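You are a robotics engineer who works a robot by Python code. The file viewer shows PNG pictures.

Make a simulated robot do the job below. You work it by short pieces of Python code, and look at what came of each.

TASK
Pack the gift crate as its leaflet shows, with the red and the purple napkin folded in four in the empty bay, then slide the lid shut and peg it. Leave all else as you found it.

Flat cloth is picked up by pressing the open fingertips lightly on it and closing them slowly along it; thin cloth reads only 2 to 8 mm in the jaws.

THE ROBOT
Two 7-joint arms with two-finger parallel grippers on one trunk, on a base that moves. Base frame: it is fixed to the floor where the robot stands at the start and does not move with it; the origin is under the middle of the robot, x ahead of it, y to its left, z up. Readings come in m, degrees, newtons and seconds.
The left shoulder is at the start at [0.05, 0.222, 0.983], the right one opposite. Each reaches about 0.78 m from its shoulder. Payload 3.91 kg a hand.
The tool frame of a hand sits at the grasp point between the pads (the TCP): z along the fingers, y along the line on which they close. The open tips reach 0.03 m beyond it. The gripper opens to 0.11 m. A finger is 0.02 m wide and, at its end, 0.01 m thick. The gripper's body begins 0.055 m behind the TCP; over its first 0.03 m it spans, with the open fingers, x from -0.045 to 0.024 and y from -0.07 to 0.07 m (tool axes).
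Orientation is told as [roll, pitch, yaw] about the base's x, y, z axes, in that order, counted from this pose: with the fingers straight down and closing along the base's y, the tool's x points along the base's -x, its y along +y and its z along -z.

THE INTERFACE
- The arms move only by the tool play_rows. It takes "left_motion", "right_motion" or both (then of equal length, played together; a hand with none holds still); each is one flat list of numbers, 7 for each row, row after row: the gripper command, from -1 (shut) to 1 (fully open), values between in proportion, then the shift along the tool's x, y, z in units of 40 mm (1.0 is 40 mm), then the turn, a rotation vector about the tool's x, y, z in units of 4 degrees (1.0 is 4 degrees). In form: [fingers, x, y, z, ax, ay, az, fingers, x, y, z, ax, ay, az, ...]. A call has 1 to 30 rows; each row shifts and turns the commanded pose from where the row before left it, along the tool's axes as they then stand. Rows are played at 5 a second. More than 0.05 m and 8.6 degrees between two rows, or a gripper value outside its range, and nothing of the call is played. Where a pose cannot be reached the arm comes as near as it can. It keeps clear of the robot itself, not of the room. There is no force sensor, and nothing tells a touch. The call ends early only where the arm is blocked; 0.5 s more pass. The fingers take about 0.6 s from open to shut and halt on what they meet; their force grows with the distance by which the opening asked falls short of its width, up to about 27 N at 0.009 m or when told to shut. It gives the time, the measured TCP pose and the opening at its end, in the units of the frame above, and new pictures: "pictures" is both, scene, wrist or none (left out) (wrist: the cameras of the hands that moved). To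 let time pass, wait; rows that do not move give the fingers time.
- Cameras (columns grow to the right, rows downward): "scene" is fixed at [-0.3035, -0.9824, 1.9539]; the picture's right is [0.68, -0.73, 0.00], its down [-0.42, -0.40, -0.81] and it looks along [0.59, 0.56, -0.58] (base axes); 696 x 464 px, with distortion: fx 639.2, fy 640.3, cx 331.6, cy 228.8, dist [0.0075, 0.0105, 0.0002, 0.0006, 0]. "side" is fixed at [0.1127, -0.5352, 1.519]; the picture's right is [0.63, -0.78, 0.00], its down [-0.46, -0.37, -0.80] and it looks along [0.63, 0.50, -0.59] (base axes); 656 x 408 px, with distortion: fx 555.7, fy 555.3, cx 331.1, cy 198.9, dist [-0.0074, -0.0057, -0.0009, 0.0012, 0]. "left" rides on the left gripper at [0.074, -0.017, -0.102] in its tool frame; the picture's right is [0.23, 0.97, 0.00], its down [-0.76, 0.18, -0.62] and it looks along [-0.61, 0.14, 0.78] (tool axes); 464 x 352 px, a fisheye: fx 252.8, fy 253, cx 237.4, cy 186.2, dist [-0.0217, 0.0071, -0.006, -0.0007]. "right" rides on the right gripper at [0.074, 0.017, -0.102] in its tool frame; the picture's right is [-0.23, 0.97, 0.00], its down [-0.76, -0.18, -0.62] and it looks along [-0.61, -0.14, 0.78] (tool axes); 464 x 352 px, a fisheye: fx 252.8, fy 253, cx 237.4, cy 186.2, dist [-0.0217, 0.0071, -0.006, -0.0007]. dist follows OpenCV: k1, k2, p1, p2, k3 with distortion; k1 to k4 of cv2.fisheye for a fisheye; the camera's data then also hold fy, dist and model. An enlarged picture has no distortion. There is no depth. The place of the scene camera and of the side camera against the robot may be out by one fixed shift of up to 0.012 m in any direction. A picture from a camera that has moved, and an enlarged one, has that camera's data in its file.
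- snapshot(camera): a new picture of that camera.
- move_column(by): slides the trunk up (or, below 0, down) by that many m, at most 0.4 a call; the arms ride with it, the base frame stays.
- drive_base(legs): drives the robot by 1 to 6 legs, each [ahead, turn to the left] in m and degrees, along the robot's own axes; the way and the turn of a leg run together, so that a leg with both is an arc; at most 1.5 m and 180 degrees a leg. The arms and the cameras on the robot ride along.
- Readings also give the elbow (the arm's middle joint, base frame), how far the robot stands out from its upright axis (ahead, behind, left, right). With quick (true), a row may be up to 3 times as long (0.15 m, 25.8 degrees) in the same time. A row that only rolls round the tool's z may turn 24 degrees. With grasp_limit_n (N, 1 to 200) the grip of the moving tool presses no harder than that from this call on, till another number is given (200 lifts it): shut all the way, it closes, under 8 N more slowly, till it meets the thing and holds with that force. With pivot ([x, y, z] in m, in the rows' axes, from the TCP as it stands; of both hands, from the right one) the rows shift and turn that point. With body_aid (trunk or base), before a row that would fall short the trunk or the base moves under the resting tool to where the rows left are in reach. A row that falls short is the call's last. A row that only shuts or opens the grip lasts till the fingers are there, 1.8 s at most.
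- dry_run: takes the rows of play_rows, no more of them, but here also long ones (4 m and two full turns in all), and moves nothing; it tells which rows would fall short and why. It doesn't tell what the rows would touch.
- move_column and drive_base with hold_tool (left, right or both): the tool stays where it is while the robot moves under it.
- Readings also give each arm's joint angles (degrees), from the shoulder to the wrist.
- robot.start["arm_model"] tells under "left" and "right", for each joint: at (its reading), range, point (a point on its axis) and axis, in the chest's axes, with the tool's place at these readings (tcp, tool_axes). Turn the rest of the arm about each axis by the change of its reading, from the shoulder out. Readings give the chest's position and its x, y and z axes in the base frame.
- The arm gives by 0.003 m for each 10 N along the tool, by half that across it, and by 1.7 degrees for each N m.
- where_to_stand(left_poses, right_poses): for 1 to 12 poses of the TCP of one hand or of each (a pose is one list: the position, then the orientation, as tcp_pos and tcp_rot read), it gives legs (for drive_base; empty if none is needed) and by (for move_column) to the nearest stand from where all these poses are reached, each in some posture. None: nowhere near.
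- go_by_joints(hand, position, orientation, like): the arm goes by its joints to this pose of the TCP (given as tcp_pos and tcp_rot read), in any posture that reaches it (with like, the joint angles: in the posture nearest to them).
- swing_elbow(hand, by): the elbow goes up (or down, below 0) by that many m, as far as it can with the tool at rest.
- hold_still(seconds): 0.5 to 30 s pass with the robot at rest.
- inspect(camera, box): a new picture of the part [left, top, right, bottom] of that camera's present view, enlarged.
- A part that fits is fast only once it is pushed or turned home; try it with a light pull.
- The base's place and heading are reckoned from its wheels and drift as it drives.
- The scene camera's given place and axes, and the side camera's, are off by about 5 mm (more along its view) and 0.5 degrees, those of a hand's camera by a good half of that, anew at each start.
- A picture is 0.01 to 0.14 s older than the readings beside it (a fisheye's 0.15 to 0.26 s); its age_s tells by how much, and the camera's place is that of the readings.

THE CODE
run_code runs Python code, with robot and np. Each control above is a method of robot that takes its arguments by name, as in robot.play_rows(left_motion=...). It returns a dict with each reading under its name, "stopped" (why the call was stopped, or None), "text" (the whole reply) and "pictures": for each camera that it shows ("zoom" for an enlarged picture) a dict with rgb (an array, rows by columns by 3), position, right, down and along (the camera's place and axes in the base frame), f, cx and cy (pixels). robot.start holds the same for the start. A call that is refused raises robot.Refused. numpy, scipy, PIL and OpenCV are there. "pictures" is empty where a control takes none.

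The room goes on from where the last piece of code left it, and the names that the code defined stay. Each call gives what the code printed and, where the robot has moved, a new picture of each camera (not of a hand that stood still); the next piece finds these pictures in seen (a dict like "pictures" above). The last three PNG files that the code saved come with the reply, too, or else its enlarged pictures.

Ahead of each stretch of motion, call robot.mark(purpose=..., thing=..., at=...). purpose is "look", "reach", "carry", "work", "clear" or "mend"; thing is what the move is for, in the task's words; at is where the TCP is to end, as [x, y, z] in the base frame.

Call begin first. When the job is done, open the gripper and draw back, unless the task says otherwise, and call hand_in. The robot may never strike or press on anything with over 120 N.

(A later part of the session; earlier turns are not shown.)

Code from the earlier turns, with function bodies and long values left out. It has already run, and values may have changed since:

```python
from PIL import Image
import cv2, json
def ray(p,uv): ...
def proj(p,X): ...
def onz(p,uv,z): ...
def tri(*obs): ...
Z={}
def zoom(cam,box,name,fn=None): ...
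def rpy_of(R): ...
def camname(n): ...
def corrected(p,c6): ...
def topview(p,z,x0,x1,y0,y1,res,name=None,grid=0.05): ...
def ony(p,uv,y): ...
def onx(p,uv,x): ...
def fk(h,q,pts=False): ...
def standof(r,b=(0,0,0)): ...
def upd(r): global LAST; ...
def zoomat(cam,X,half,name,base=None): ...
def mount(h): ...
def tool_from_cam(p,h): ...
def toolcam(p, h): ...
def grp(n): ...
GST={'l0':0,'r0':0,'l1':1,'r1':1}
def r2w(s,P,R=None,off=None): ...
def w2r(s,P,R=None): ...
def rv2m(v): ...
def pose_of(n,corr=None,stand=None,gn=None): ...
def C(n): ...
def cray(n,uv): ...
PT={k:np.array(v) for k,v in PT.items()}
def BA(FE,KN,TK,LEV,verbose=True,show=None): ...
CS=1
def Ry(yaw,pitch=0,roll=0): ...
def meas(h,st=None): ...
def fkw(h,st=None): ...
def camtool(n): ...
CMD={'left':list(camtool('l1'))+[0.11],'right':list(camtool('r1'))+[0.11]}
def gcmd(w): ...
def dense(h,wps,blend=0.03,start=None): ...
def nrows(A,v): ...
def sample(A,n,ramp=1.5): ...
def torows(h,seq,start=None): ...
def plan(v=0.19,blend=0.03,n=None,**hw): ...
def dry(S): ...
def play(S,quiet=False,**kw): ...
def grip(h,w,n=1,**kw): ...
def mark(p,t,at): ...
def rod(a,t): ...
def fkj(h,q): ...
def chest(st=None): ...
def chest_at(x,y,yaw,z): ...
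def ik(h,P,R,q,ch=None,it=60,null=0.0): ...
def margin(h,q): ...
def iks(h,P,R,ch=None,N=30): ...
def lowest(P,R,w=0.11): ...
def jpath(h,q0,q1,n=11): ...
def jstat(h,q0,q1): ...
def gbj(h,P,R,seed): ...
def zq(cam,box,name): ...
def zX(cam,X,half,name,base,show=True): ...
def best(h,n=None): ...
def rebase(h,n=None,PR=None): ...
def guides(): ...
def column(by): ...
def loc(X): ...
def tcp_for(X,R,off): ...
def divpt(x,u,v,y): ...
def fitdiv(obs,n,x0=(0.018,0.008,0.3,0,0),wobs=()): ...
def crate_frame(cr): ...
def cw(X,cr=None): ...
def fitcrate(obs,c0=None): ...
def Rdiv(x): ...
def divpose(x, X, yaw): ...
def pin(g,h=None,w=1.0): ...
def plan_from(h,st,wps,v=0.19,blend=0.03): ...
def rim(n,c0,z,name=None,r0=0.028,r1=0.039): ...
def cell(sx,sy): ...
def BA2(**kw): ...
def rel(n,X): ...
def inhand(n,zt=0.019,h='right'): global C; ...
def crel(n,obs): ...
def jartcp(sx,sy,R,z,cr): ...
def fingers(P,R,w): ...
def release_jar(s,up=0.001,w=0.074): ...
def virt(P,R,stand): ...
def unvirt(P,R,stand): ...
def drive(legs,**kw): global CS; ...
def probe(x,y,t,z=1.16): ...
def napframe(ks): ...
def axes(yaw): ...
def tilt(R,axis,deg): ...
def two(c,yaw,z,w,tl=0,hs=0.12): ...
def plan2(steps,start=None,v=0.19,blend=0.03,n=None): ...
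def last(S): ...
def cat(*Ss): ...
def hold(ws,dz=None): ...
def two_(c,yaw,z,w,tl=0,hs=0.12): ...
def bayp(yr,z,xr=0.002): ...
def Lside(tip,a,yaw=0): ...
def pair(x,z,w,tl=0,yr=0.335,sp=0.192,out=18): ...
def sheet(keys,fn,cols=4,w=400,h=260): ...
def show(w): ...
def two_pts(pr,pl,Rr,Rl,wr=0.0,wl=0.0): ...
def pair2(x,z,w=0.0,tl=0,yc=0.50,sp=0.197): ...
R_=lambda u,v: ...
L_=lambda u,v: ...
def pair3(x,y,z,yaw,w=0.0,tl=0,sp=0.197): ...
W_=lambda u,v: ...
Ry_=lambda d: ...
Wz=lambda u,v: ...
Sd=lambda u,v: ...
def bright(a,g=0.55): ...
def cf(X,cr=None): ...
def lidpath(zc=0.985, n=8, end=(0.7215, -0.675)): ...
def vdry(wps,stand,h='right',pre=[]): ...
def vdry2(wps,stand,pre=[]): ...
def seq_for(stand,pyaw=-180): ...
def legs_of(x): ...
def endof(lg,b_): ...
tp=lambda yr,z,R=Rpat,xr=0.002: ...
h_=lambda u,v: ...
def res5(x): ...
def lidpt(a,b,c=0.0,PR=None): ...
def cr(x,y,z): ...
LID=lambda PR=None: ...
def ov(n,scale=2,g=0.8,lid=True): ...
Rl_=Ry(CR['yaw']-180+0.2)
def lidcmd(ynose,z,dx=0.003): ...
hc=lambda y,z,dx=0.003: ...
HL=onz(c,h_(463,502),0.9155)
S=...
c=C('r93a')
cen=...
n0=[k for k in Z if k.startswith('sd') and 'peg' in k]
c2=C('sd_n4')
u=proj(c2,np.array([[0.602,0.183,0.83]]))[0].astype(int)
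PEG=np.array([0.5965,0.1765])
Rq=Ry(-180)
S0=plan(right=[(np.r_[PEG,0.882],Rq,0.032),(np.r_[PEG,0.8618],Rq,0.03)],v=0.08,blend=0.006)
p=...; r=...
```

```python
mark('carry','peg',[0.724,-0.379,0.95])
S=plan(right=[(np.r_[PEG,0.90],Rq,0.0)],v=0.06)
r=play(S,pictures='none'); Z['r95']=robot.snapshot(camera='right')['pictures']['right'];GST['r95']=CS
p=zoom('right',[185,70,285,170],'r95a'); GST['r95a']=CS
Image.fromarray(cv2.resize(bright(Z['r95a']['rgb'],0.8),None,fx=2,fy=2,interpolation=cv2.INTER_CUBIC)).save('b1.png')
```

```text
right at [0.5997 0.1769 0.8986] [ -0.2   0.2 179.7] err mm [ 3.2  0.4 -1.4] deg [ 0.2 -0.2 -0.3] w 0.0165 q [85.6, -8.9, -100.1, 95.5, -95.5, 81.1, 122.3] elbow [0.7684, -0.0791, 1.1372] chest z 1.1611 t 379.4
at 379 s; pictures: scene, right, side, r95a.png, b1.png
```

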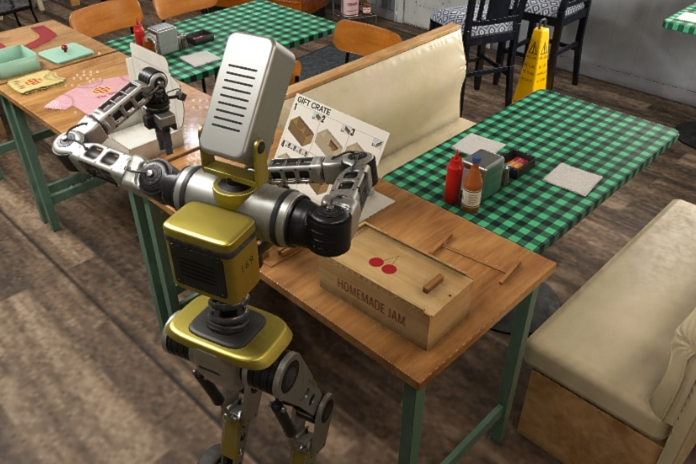

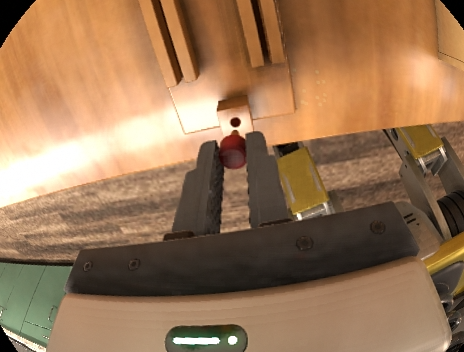

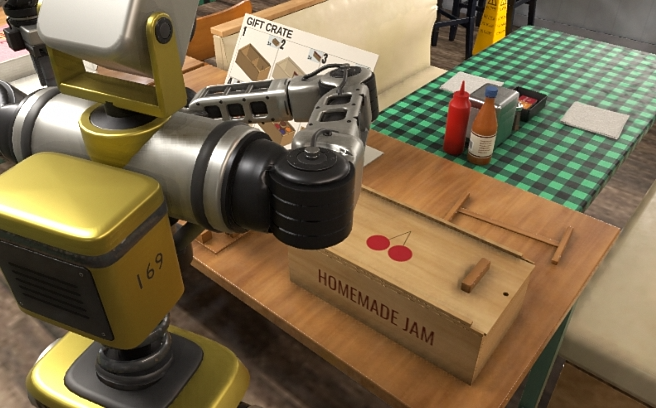

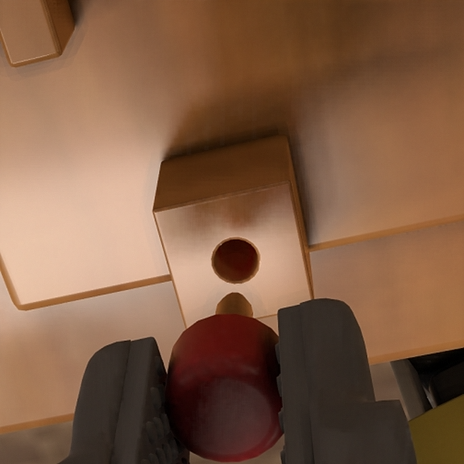

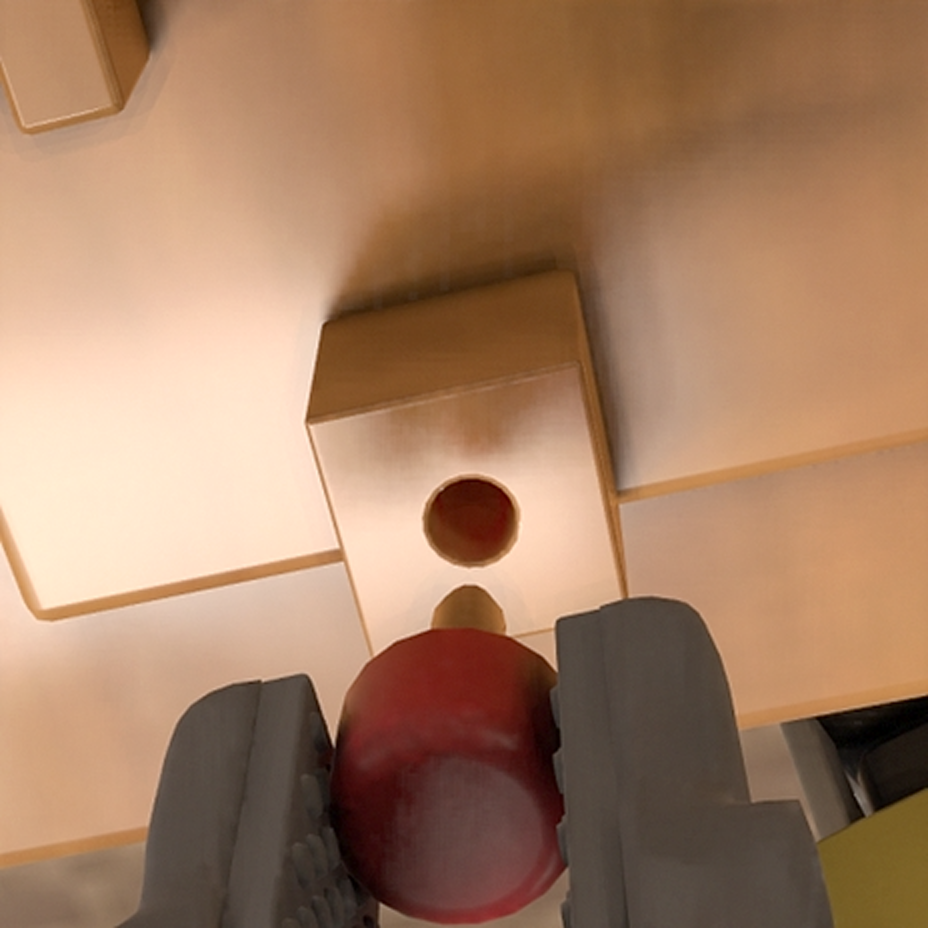

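```python
c=C('r95a'); P,R=camtool('r95')
for zb in(0.824,0.826):
    hb=onz(c,h_(471,520),zb); tip=onx(c,h_(469,592),hb[0]+0.0005); top=onx(c,h_(450,825),hb[0]+0.0005)
    print(zb,'block hole',np.round(hb,4),'tip tool',np.round(R.T@(tip-P),4),'head top tool',np.round(R.T@(top-P),4),'hole dia',np.linalg.norm(onz(c,h_(424,525),zb)-onz(c,h_(519,515),zb)))
print('shaft dia',np.linalg.norm(onz(c,h_(432,625),tip[2]+0.006)-onz(c,h_(506,625),tip[2]+0.006)))
HT=np.array([0.7235,-0.3785])
S=plan(right=[(np.r_[PEG+[0.01,-0.005],0.96],Rq,0.0),(np.array([0.68,0.08,1.03]),Rq,0.0),(np.array([0.76,-0.15,1.04]),Rq,0.0),(np.r_[HT+[0.003,0.012],1.025],Rq,0.0),(np.r_[HT,0.988],Rq,0.0)],v=0.2,blend=0.025)
r=dry(S)
if 'every row' in r['text']:
    r=play(S,pictures='none'); Z['r96']=robot.snapshot(camera='right')['pictures']['right'];GST['r96']=CS
    p=zoom('right',[185,70,285,170],'r96a'); GST['r96a']=CS
    p=zoom('side',[470,240,550,320],'sd_96')
    Image.fromarray(cv2.resize(bright(Z['r96a']['rgb'],0.8),None,fx=2,fy=2,interpolation=cv2.INTER_CUBIC)).save('b1.png')
```

```text
0.824 block hole [0.5978 0.1791 0.824 ] tip tool [-0.0005  0.0002  0.06  ] head top tool [-0.0004 -0.0011  0.0234] hole dia 0.00862649055274695
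0.826 block hole [0.5987 0.1789 0.826 ] tip tool [0.0004 0.0004 0.0581] head top tool [ 0.0005 -0.0009  0.022 ] hole dia 0.008530270695285579
shaft dia 0.005995138903494783
rows 19 | every row is in reach
right at [ 0.7213 -0.3775  0.9864] [ -0.1   0.2 179.7] err mm [-2.2  1.  -1.6] deg [ 0.1 -0.2 -0.3] w 0.0165 q [92.4, 111.2, -88.4, 127.9, -88.3, 93.3, 33.8] elbow [0.4989, -0.516, 1.1621] chest z 1.1615 t 383.6
at 384 s; pictures: scene, right, side, r96a.png, sd_96.png, b1.png
```

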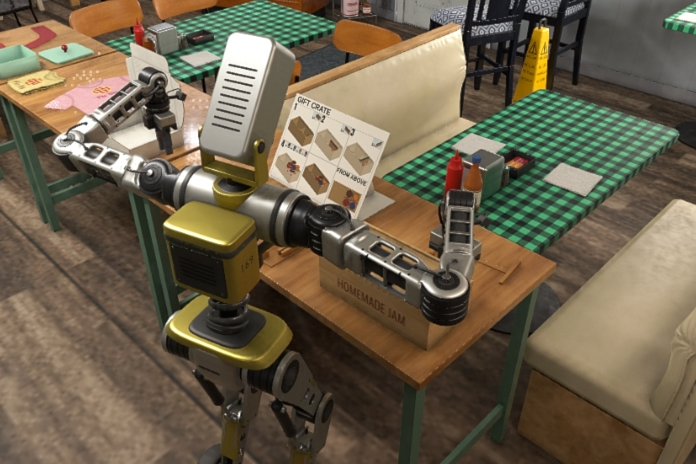

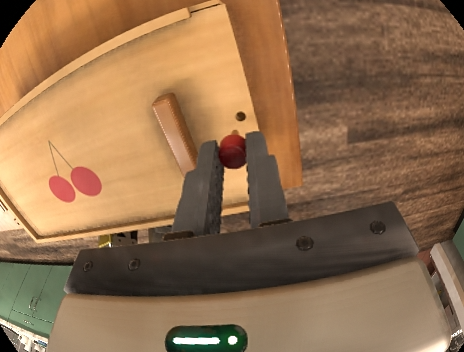

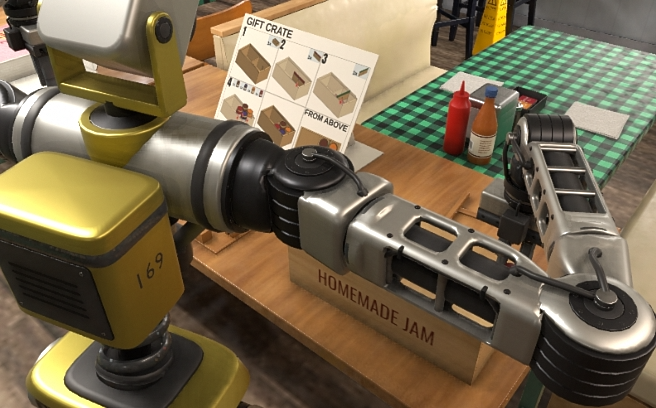

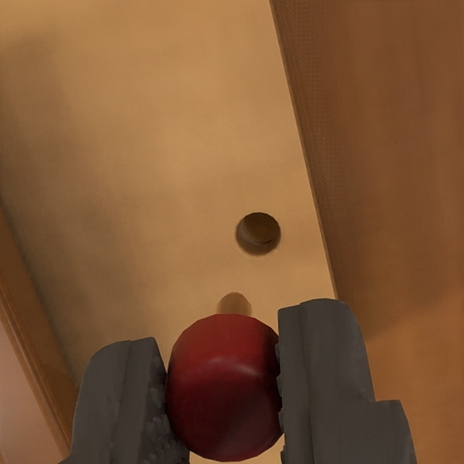

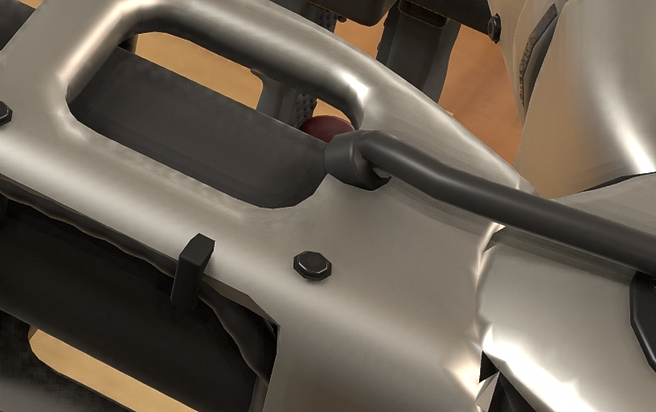

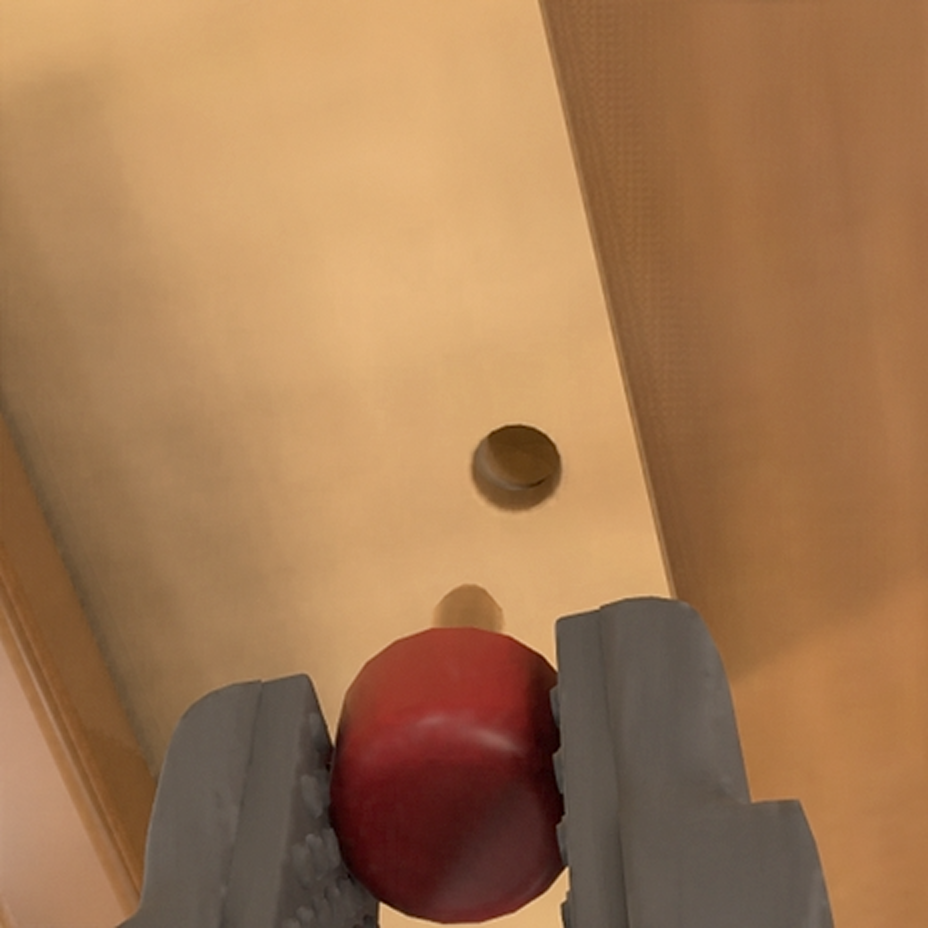

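```python
c=C('r96a'); P,R=camtool('r96')
for zl in(0.912,0.9135,0.915):
    hb=onz(c,h_(517,468),zl); print(zl,np.round(hb,4),'tool',np.round(R.T@(hb-P),4),'dia',round(float(np.linalg.norm(onz(c,h_(472,470),zl)-onz(c,h_(562,466),zl))),4))
X,e=tri((C('r92b'),h_(463,502)),(c,h_(517,468))); print('tri',X,e)
hb=onz(c,h_(517,468),0.9135); d=R.T@(hb-P); dw=R@np.array([d[0]-0.0,d[1]-0.0003,0]); print('shift',dw)
T=CMD['right'][0]+dw*[1,1,0]+[0.0003,-0.0003,0]; T[2]=0.9775
S=plan(right=[(T,Rq,0.0)],v=0.04)
r=play(S,pictures='none'); Z['r97']=robot.snapshot(camera='right')['pictures']['right'];GST['r97']=CS
p=zoom('right',[210,100,260,150],'r97a'); GST['r97a']=CS
Image.fromarray(cv2.resize(bright(Z['r97a']['rgb'],0.8),None,fx=2,fy=2,interpolation=cv2.INTER_CUBIC)).save('b1.png')
```

```text
0.912 [ 0.7238 -0.3805  0.912 ] tool [0.0021 0.0052 0.0775] dia 0.0081
0.9135 [ 0.7244 -0.3806  0.9135] tool [0.0027 0.0053 0.076 ] dia 0.008
0.915 [ 0.725  -0.3807  0.915 ] tool [0.0033 0.0054 0.0745] dia 0.0079
tri [ 0.7229 -0.3802  0.9106] [0.0003, 0.0003]
shift [ 0.0026 -0.005  -0.    ]
right at [ 0.7249 -0.3836  0.9773] [ -0.1   0.1 179.8] err mm [-1.5  0.2 -0.2] deg [ 0.1 -0.1 -0.2] w 0.0165 q [91.3, 111.3, -90.0, 126.6, -89.7, 91.1, 32.3] elbow [0.4962, -0.518, 1.1587] chest z 1.1615 t 384.5
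at 385 s; pictures: scene, right, side, r97a.png, b1.png
```

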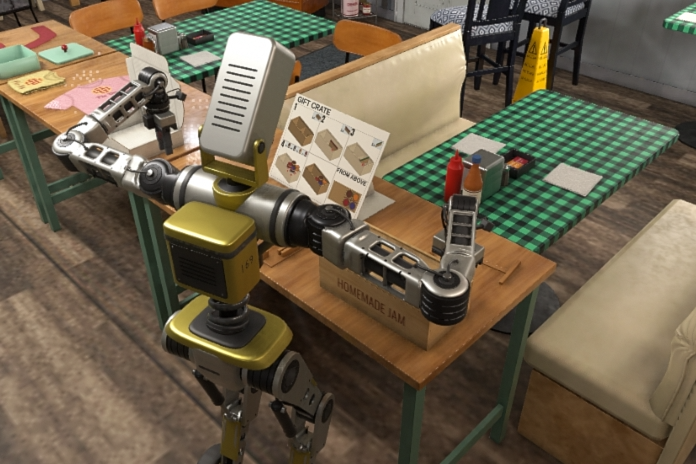

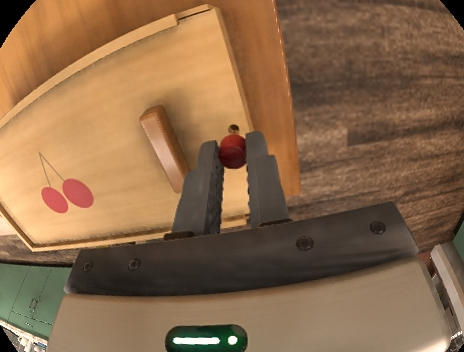

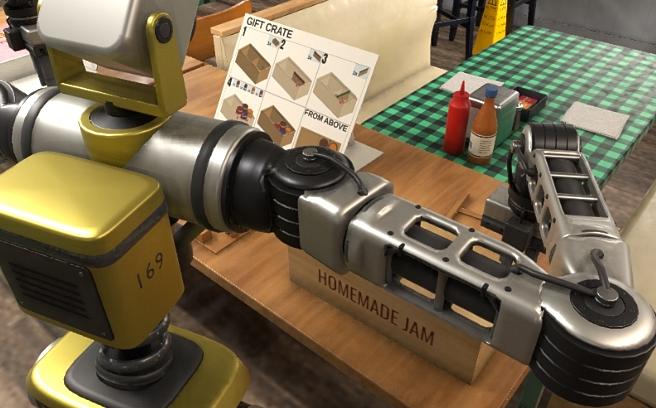

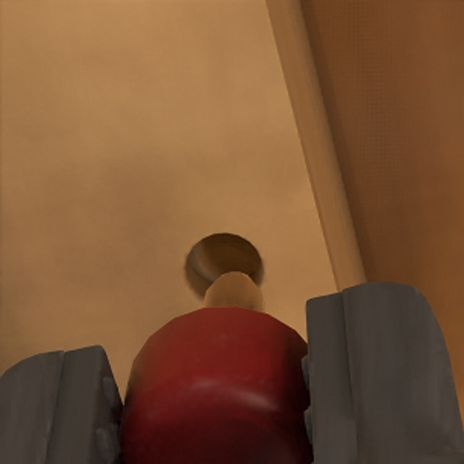

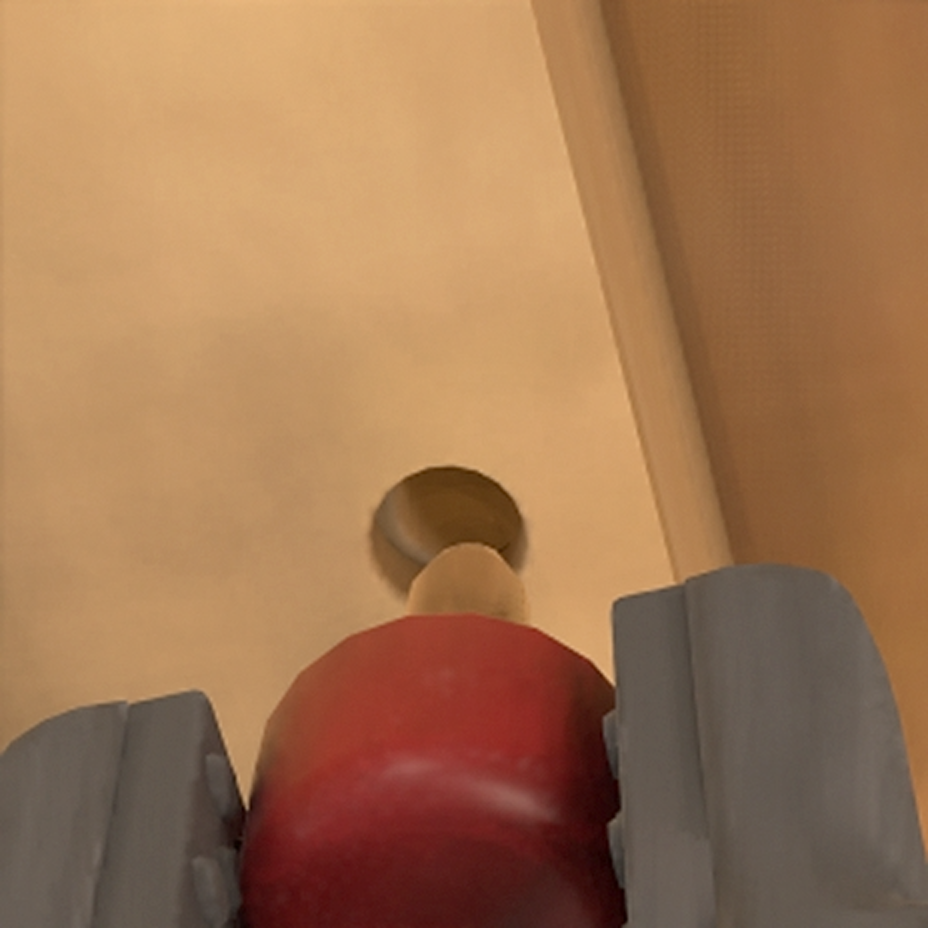

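```python
T=CMD['right'][0]+[-0.0002,0.0004,0]
mark('work','peg',[T[0],T[1],0.947])
S=plan(right=[(np.r_[T[:2],0.957],Rq,0.0)],v=0.025)
r=play(S,pictures='none'); Z['r98']=robot.snapshot(camera='right')['pictures']['right'];GST['r98']=CS
p=zoom('right',[185,90,285,190],'r98a'); GST['r98a']=CS
a=cv2.resize(bright(Z['r98a']['rgb'],0.8),None,fx=2,fy=2,interpolation=cv2.INTER_CUBIC)
p=zoom('side',[470,260,550,340],'sd_98')
Image.fromarray(a).save('b1.png')
```

```text
right at [ 0.7255 -0.3824  0.9617] [ -0.1   0.7 179.9] err mm [-0.7  1.   4.7] deg [ 0.1 -0.7 -0.1] w 0.0166 q [92.3, 111.4, -94.3, 126.4, -92.2, 88.2, 32.2] elbow [0.4993, -0.5181, 1.1585] chest z 1.1638 t 386.0
at 386 s; pictures: scene, right, side, r98a.png, sd_98.png, b1.png
```

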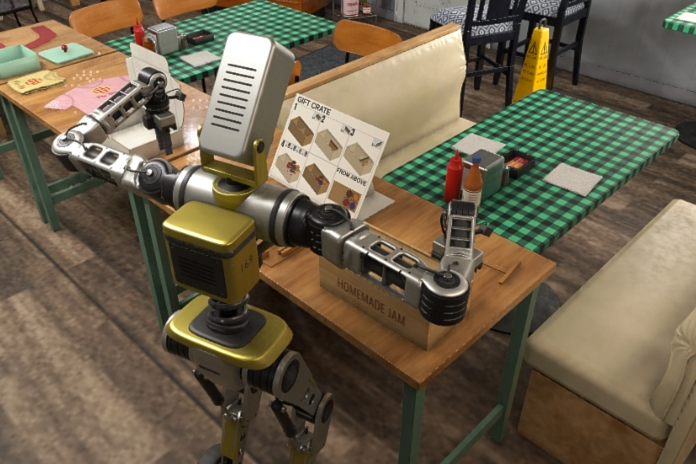

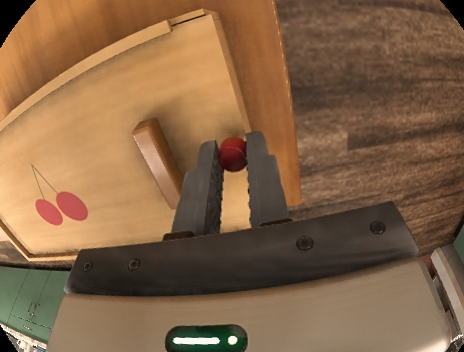

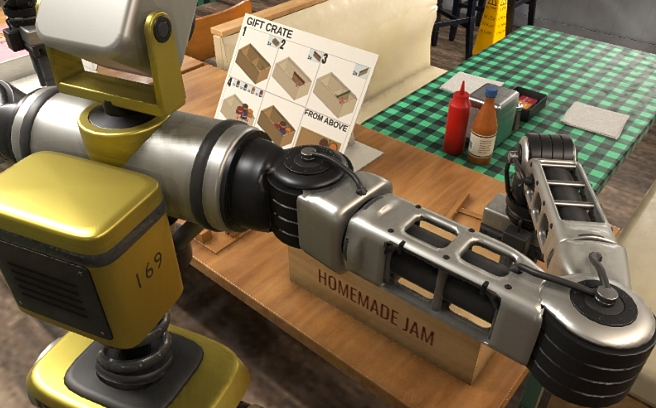

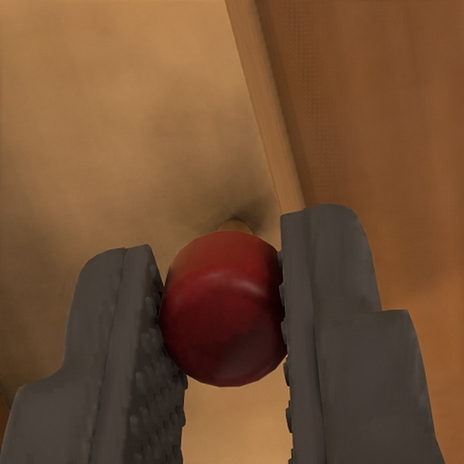

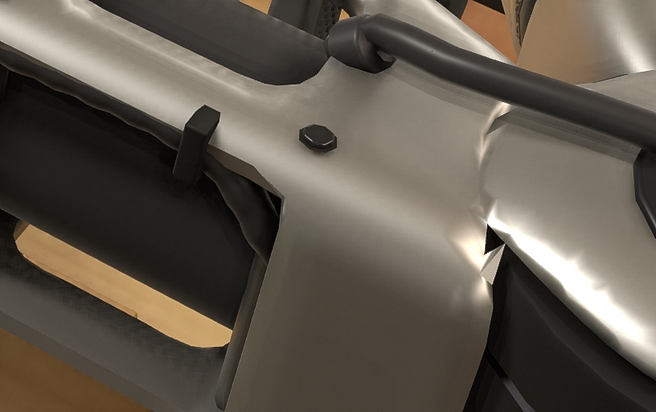

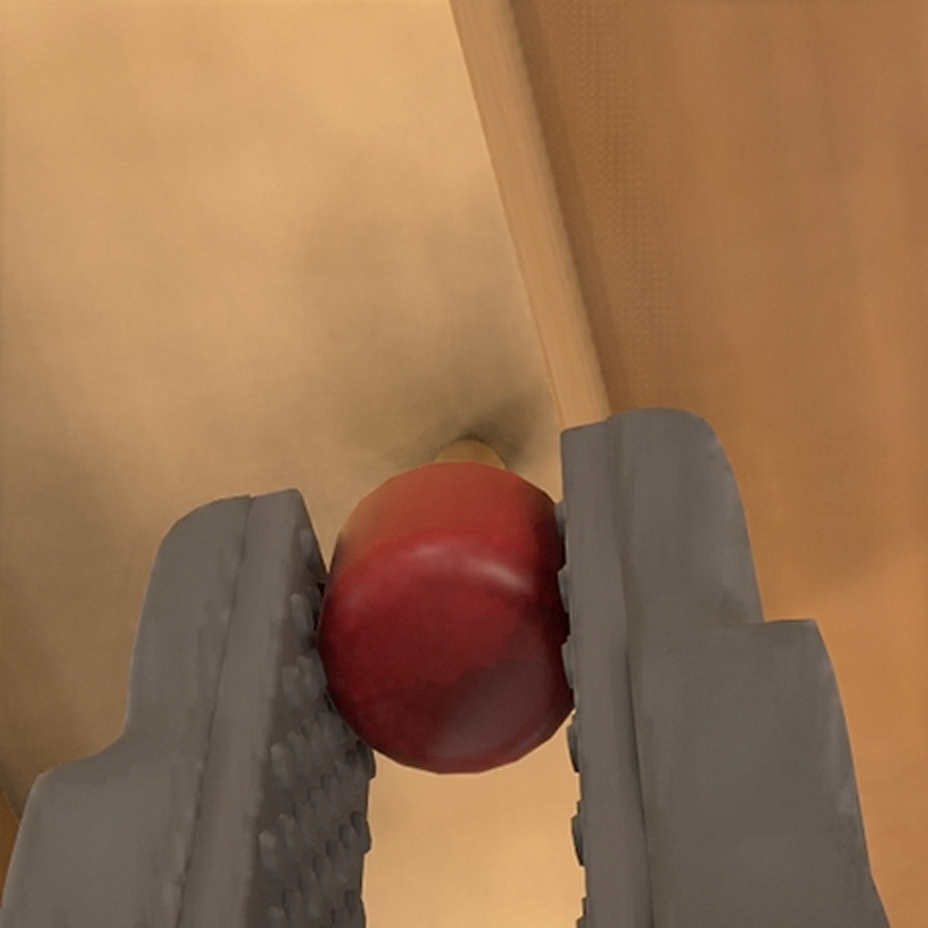

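```python
p=zoom('right',[213,115,257,159],'r98b'); GST['r98b']=CS
a=cv2.resize(bright(p['rgb'],0.6),None,fx=2,fy=2,interpolation=cv2.INTER_CUBIC)
b=cv2.resize(bright(Z['r95a']['rgb'][220:340,175:295],0.7),(928,928),interpolation=cv2.INTER_CUBIC)
Image.fromarray(np.hstack([a,b])).save('b1.png')
def toolz(n,uv,xt):
    P,R=camtool(grp(n)); o,d=ray(C(n),uv); o=R.T@(o-P); d=R.T@d; t=(xt-o[0])/d[0]; return o+t*d
print('free: head bottom',toolz('r96a',h_(460,628),0.0085),'head top far',toolz('r96a',h_(450,922),-0.0085),'tip',[toolz('r96a',h_(469,585),r_)[2].round(4) for r_ in(0.001,0.0015,0.002)])
print('now: head bottom',toolz('r98a',h_(460,462),0.0085),'head top far',toolz('r98a',h_(450,773),-0.0085),'lid plane at shaft',[toolz('r98a',h_(470,439),r_)[2].round(4) for r_ in(0.003,0.0035,0.004)])
print('hole in r97',[toolz('r97a',h_(449,541),r_).round(4) for r_ in(0,0.001)])
for n,uv in [('sd_end',((603,459),(642,466))),]:
    print('crate hole dia',np.linalg.norm(onz(C(n),h_(*uv[0]),0.9089)-onz(C(n),h_(*uv[1]),0.9089)))
print('lid hole dia',np.linalg.norm(onz(C('sd_93b'),h_(509,383),0.915)-onz(C('sd_93b'),h_(627,403),0.915)))
Image.fromarray(cv2.resize(bright(Z['sd_end']['rgb'][211:251,281:341],0.6),None,fx=16,fy=16,interpolation=cv2.INTER_CUBIC)).save('b2.png')
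Image.fromarray(cv2.resize(bright(Z['r83b']['rgb'][344:384,204:244],0.6),None,fx=16,fy=16,interpolation=cv2.INTER_CUBIC)).save('b3.png')
```

```text
free: head bottom [0.0085 0.0017 0.0352] head top far [-0.0085 -0.0032  0.0235] tip [np.float64(0.0581), np.float64(0.057), np.float64(0.056)]
now: head bottom [0.0085 0.0018 0.0321] head top far [-0.0085 -0.003   0.0203] lid plane at shaft [np.float64(0.0465), np.float64(0.0455), np.float64(0.0444)]
hole in r97 [array([ 0.    , -0.0008,  0.0612]), array([ 0.001 , -0.0005,  0.059 ])]
crate hole dia 0.007550351062030216
lid hole dia 0.008268100944017092
at 386 s; pictures: b1.png, b2.png, b3.png
```

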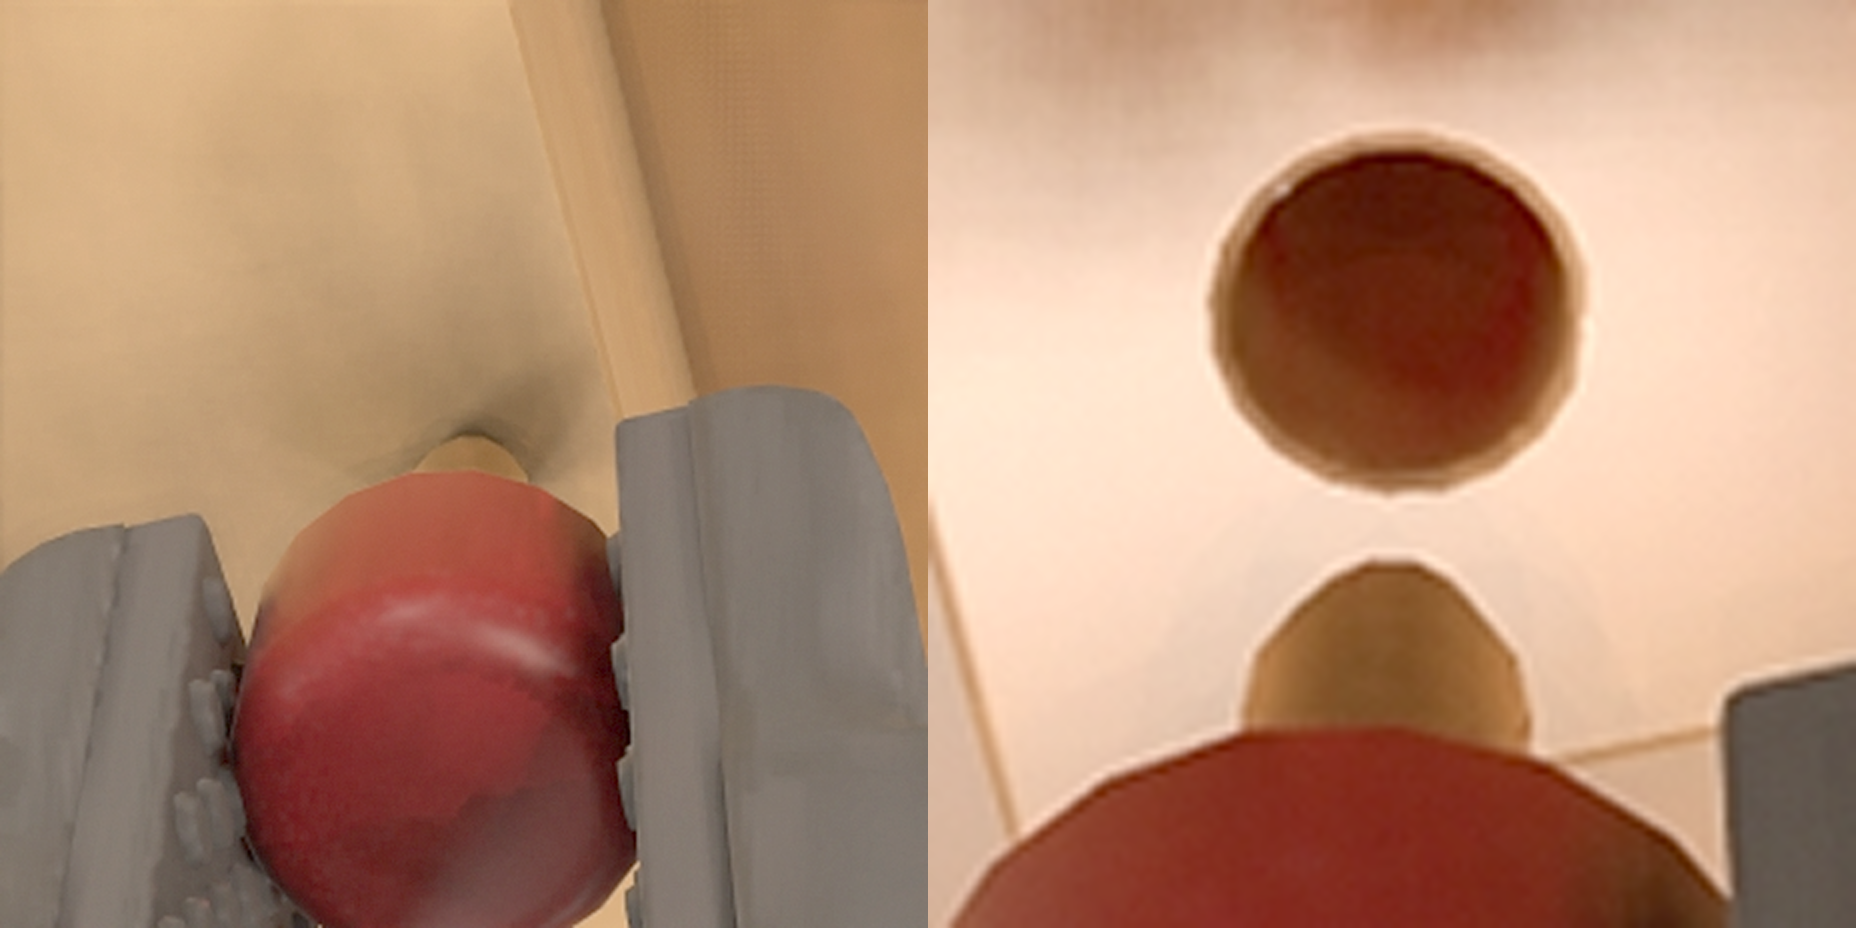

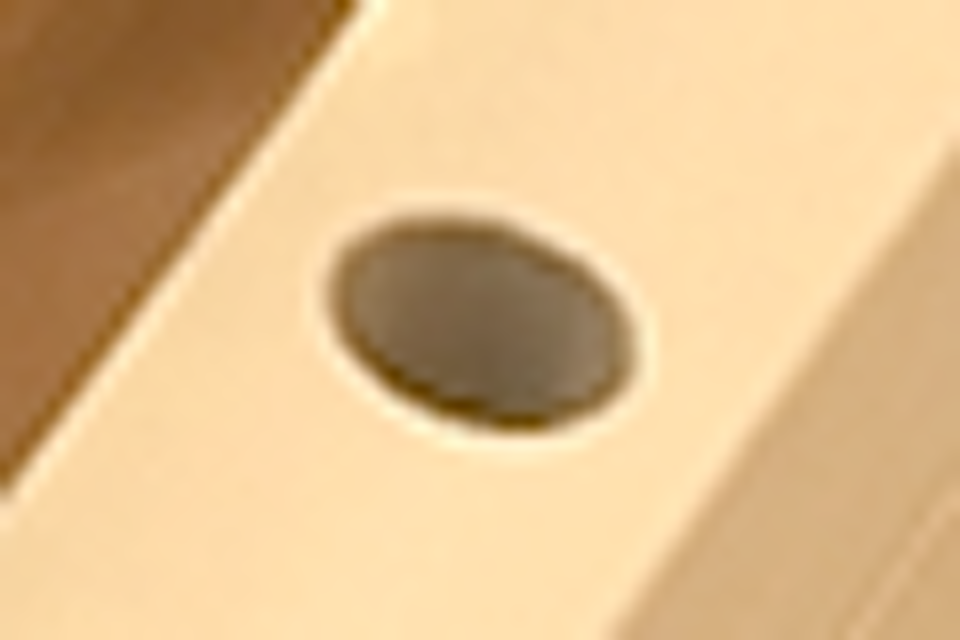

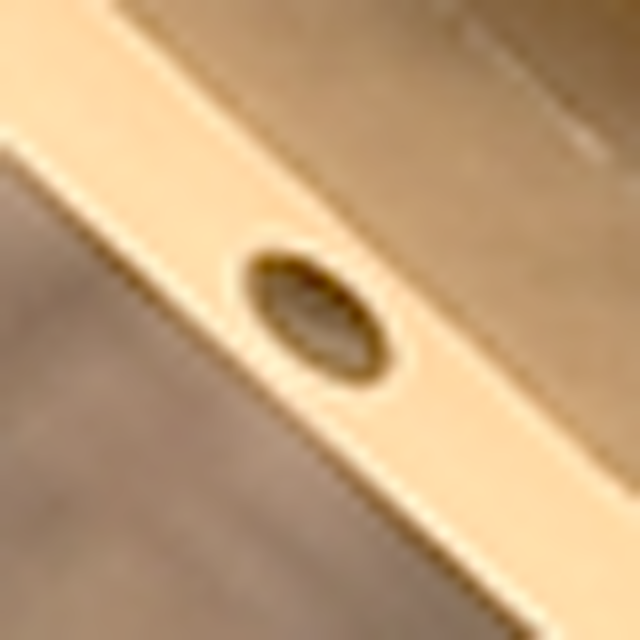

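```python
def tv(n,z=0.913): return topview(C(n),z,0.63,0.82,-0.41,-0.12,0.00025,None,grid=0)
ims={n:tv(n) for n in('r96','r97','r98')}
Image.fromarray(np.vstack([ims['r96'],ims['r98']])).save('b1.png')
for n in('r96','r97','r98'):
    print(n,camtool(n)[0],np.round(rpy_of(camtool(n)[1]),2))
p=zoom('right',[150,0,250,70],'r98c'); GST['r98c']=CS
p=zoom('right',[10,150,110,250],'r98d'); GST['r98d']=CS
Image.fromarray(np.hstack([cv2.resize(bright(Z[k]['rgb'],0.8),None,fx=2,fy=2,interpolation=cv2.INTER_CUBIC) for k in('r98c','r98d')])).save('b2.png')
```

```text
r96 [ 0.7216 -0.3754  0.9895] [ -0.13   0.14 179.69]
r97 [ 0.7253 -0.3822  0.9779] [ -0.13   0.16 179.76]
r98 [ 0.7251 -0.3836  0.9621] [ -0.05   0.62 179.63]
at 386 s; pictures: r98c.png, r98d.png, b2.png
```

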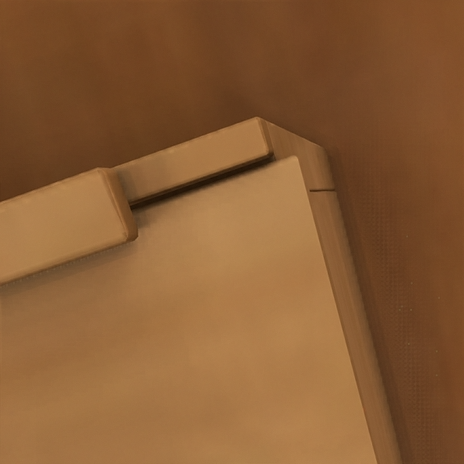

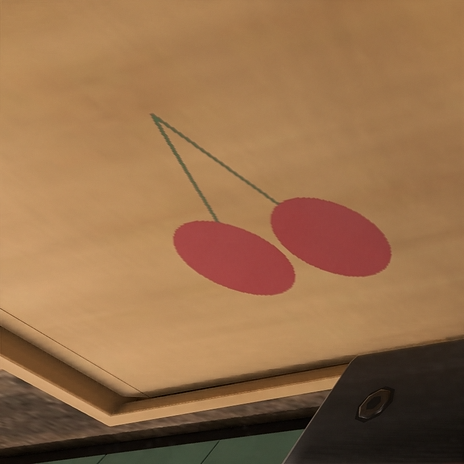

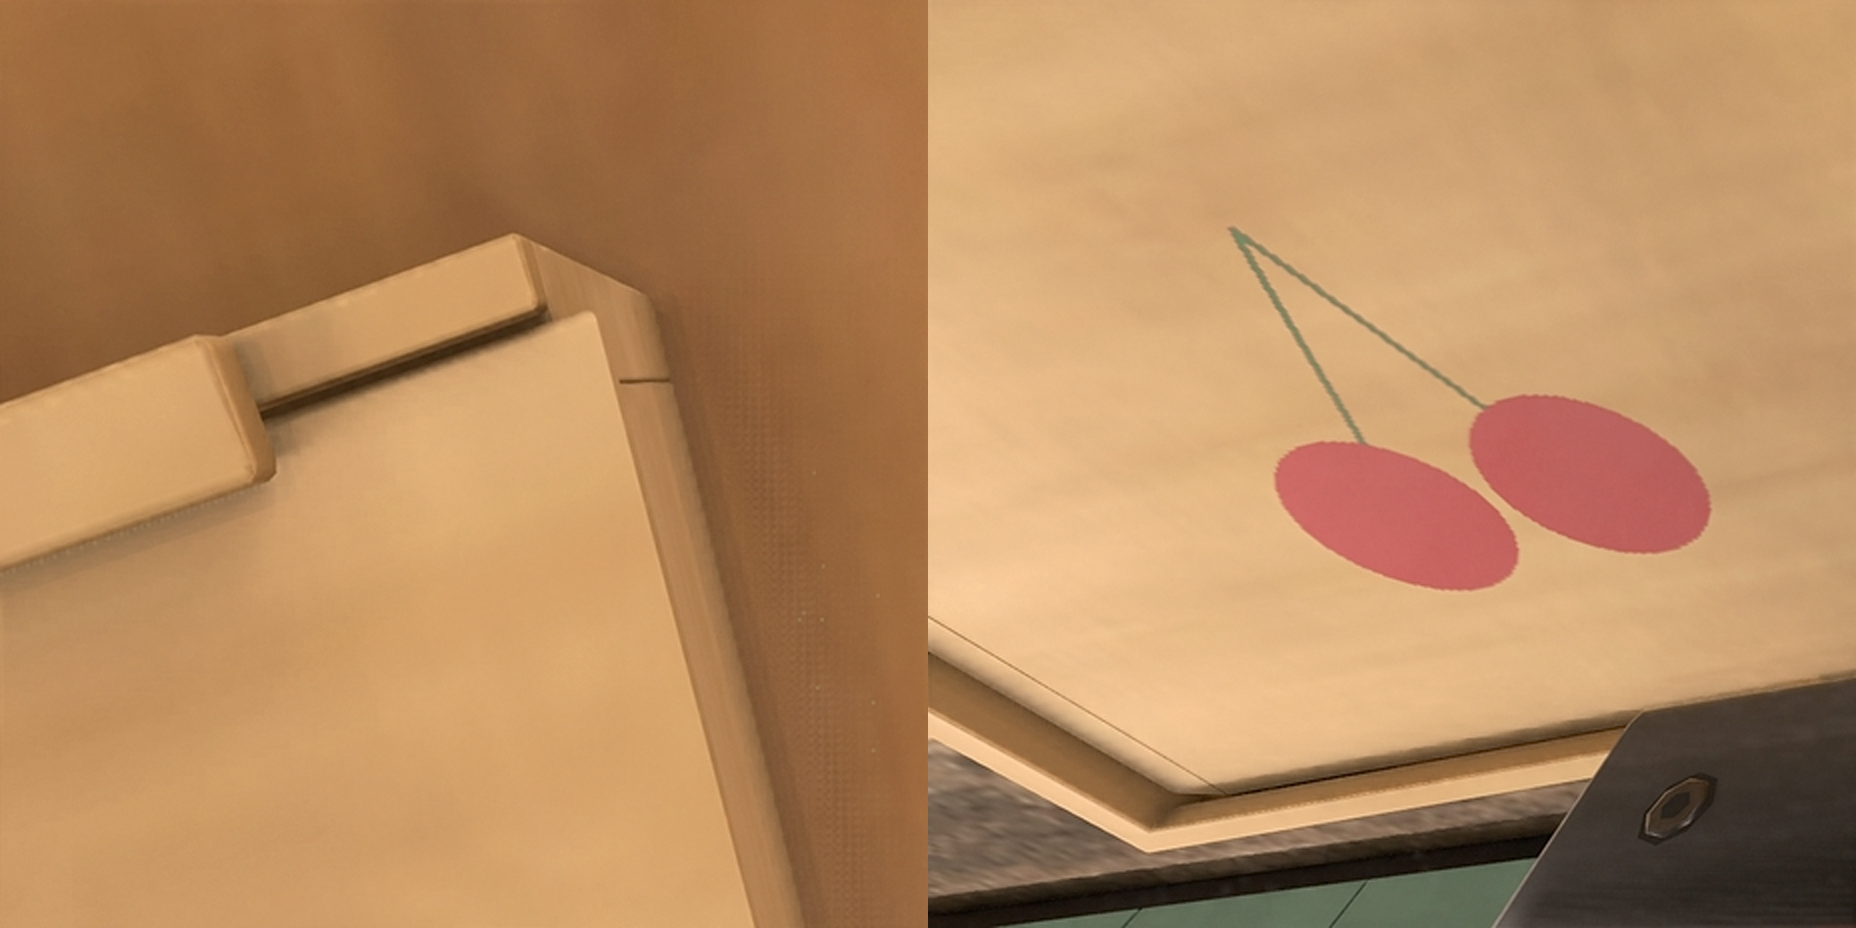

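```python
print(CMD['right'][0], CMD['right'][2]); print(meas('right'))
print(onz(C('r98c'),h_(594,313),0.911))
zoom('right',[190,80,280,170],'r99a');GST['r99a']=CS
zoom('side',[470,260,550,340],'s99')
```

```text
[ 0.7262 -0.3834  0.957 ] 0.0
(array([ 0.7255, -0.3824,  0.9617]), array([[ 0.9999, -0.0025,  0.0122],
       [-0.0025, -1.    ,  0.0017],
       [ 0.0122, -0.0017, -0.9999]]))
[ 0.8078 -0.3899  0.911 ]
at 386 s; pictures: r99a.png, s99.png
```

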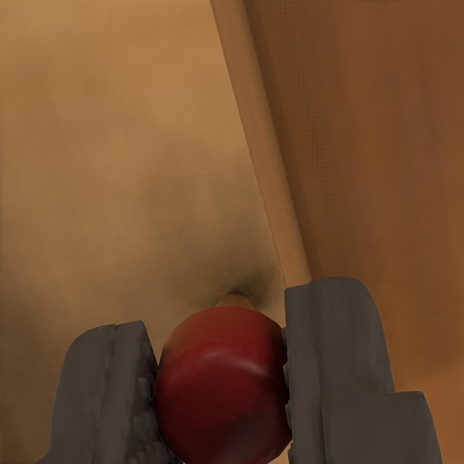

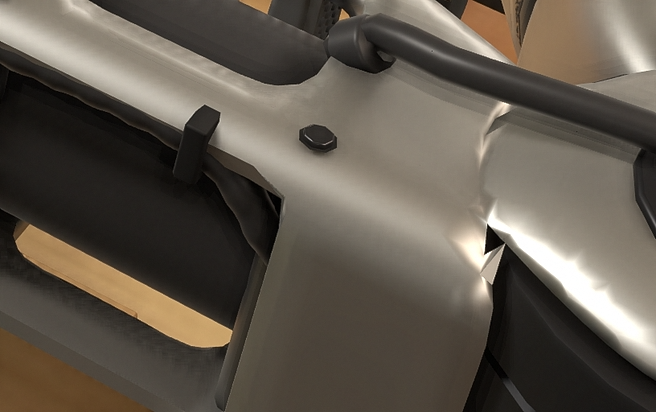

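```python
print(camtool('r98'))
mark('mend','peg',[0.7262,-0.3834,0.971])
S=plan(right=[(np.array([0.7262,-0.3834,0.971]),Rq,0.0)],v=0.04)
r=play(S,pictures='none')
Z['r100']=robot.snapshot(camera='right')['pictures']['right'];GST['r100']=CS
print(camtool('r100'))
zoom('right',[200,85,270,155],'r100a');GST['r100a']=CS
Image.fromarray(bright(Z['r100a']['rgb'],1.6)).resize((928,928),Image.BICUBIC).save('b1.png')
```

```text
(array([ 0.7251, -0.3836,  0.9621]), array([[ 0.9999, -0.0065,  0.0108],
       [-0.0065, -1.    ,  0.0008],
       [ 0.0108, -0.0008, -0.9999]]))
right at [ 0.7266 -0.3836  0.9701] [ -0.1   0.1 179.7] err mm [ 0.4 -0.2 -0.9] deg [ 0.1 -0.1 -0.3] w 0.0165 q [92.5, 111.1, -92.8, 126.2, -91.0, 89.9, 32.2] elbow [0.5018, -0.5162, 1.1595] chest z 1.1633 t 387.1
(array([ 0.7268, -0.3818,  0.9693]), array([[ 1.    , -0.0059,  0.0007],
       [-0.0059, -1.    ,  0.0036],
       [ 0.0007, -0.0036, -1.    ]]))
at 387 s; pictures: scene, right, side, r100a.png, b1.png
```

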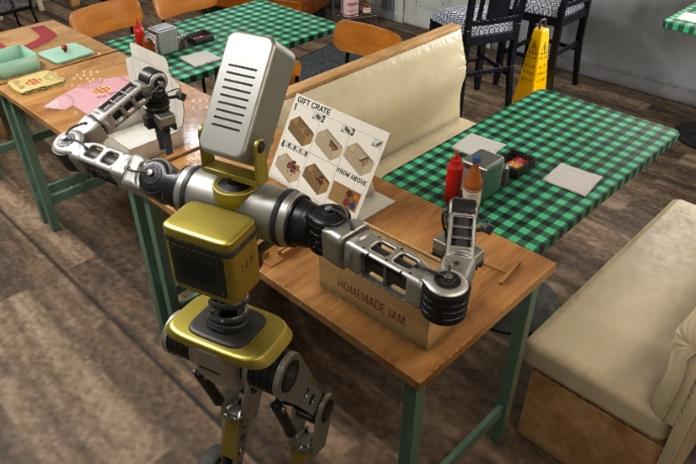

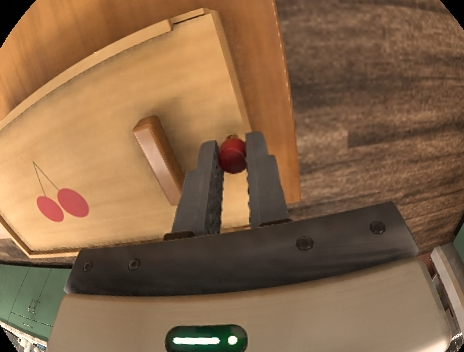

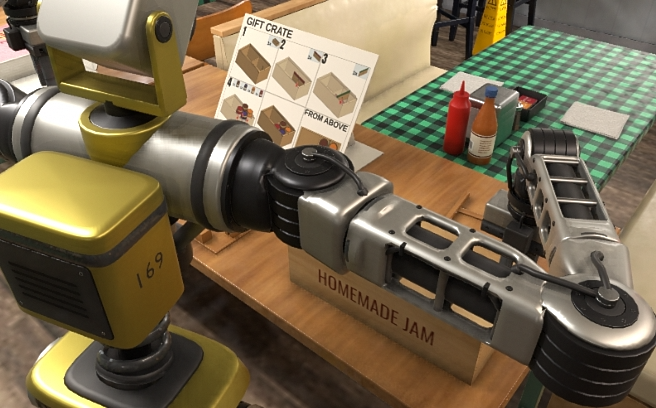

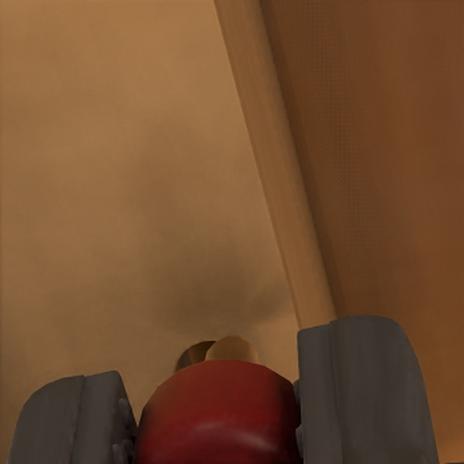

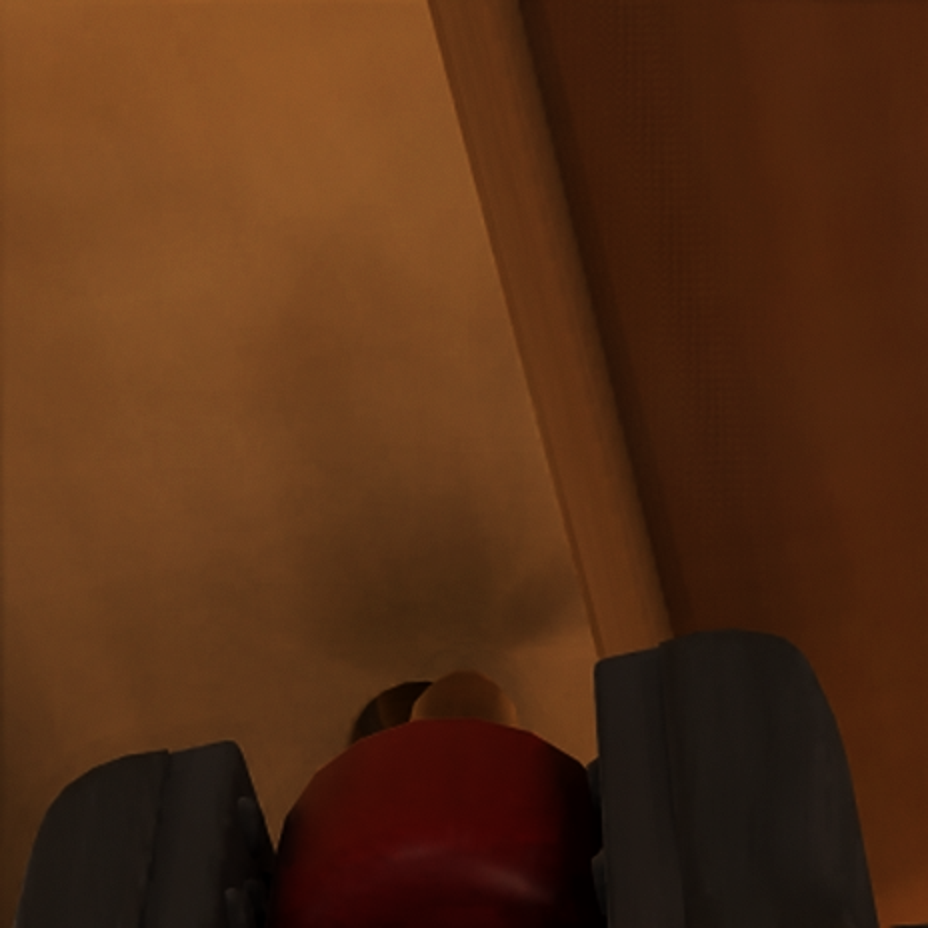

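```python
zoom('right',[218,126,248,156],'r100b');GST['r100b']=CS
im=Z['r100b']['rgb'].astype(np.float32); im=np.clip((im/255)**0.7*255,0,255).astype(np.uint8)
Image.fromarray(im).resize((928,928),Image.BICUBIC).save('b1.png')
P,R=camtool('r100'); print(P, C('r100a')['position'])
for z in (0.909,0.911,0.9135):
    print(z,[np.round(onz(C('r100a'),h_(*uv),z),4) for uv in ((428,682),(400,686),(375,700),(358,720),(352,738))])
```

```text
[ 0.7268 -0.3818  0.9693] [ 0.8024 -0.4015  1.0728]
0.909 [array([ 0.7231, -0.3785,  0.909 ]), array([ 0.7233, -0.3768,  0.909 ]), array([ 0.7228, -0.3752,  0.909 ]), array([ 0.7217, -0.3738,  0.909 ]), array([ 0.7207, -0.3732,  0.909 ])]
0.911 [array([ 0.7241, -0.3788,  0.911 ]), array([ 0.7243, -0.3771,  0.911 ]), array([ 0.7237, -0.3755,  0.911 ]), array([ 0.7227, -0.3742,  0.911 ]), array([ 0.7217, -0.3735,  0.911 ])]
0.9135 [array([ 0.7253, -0.3791,  0.9135]), array([ 0.7255, -0.3775,  0.9135]), array([ 0.7249, -0.3759,  0.9135]), array([ 0.724 , -0.3746,  0.9135]), array([ 0.7229, -0.374 ,  0.9135])]
at 387 s; pictures: r100b.png, b1.png
```

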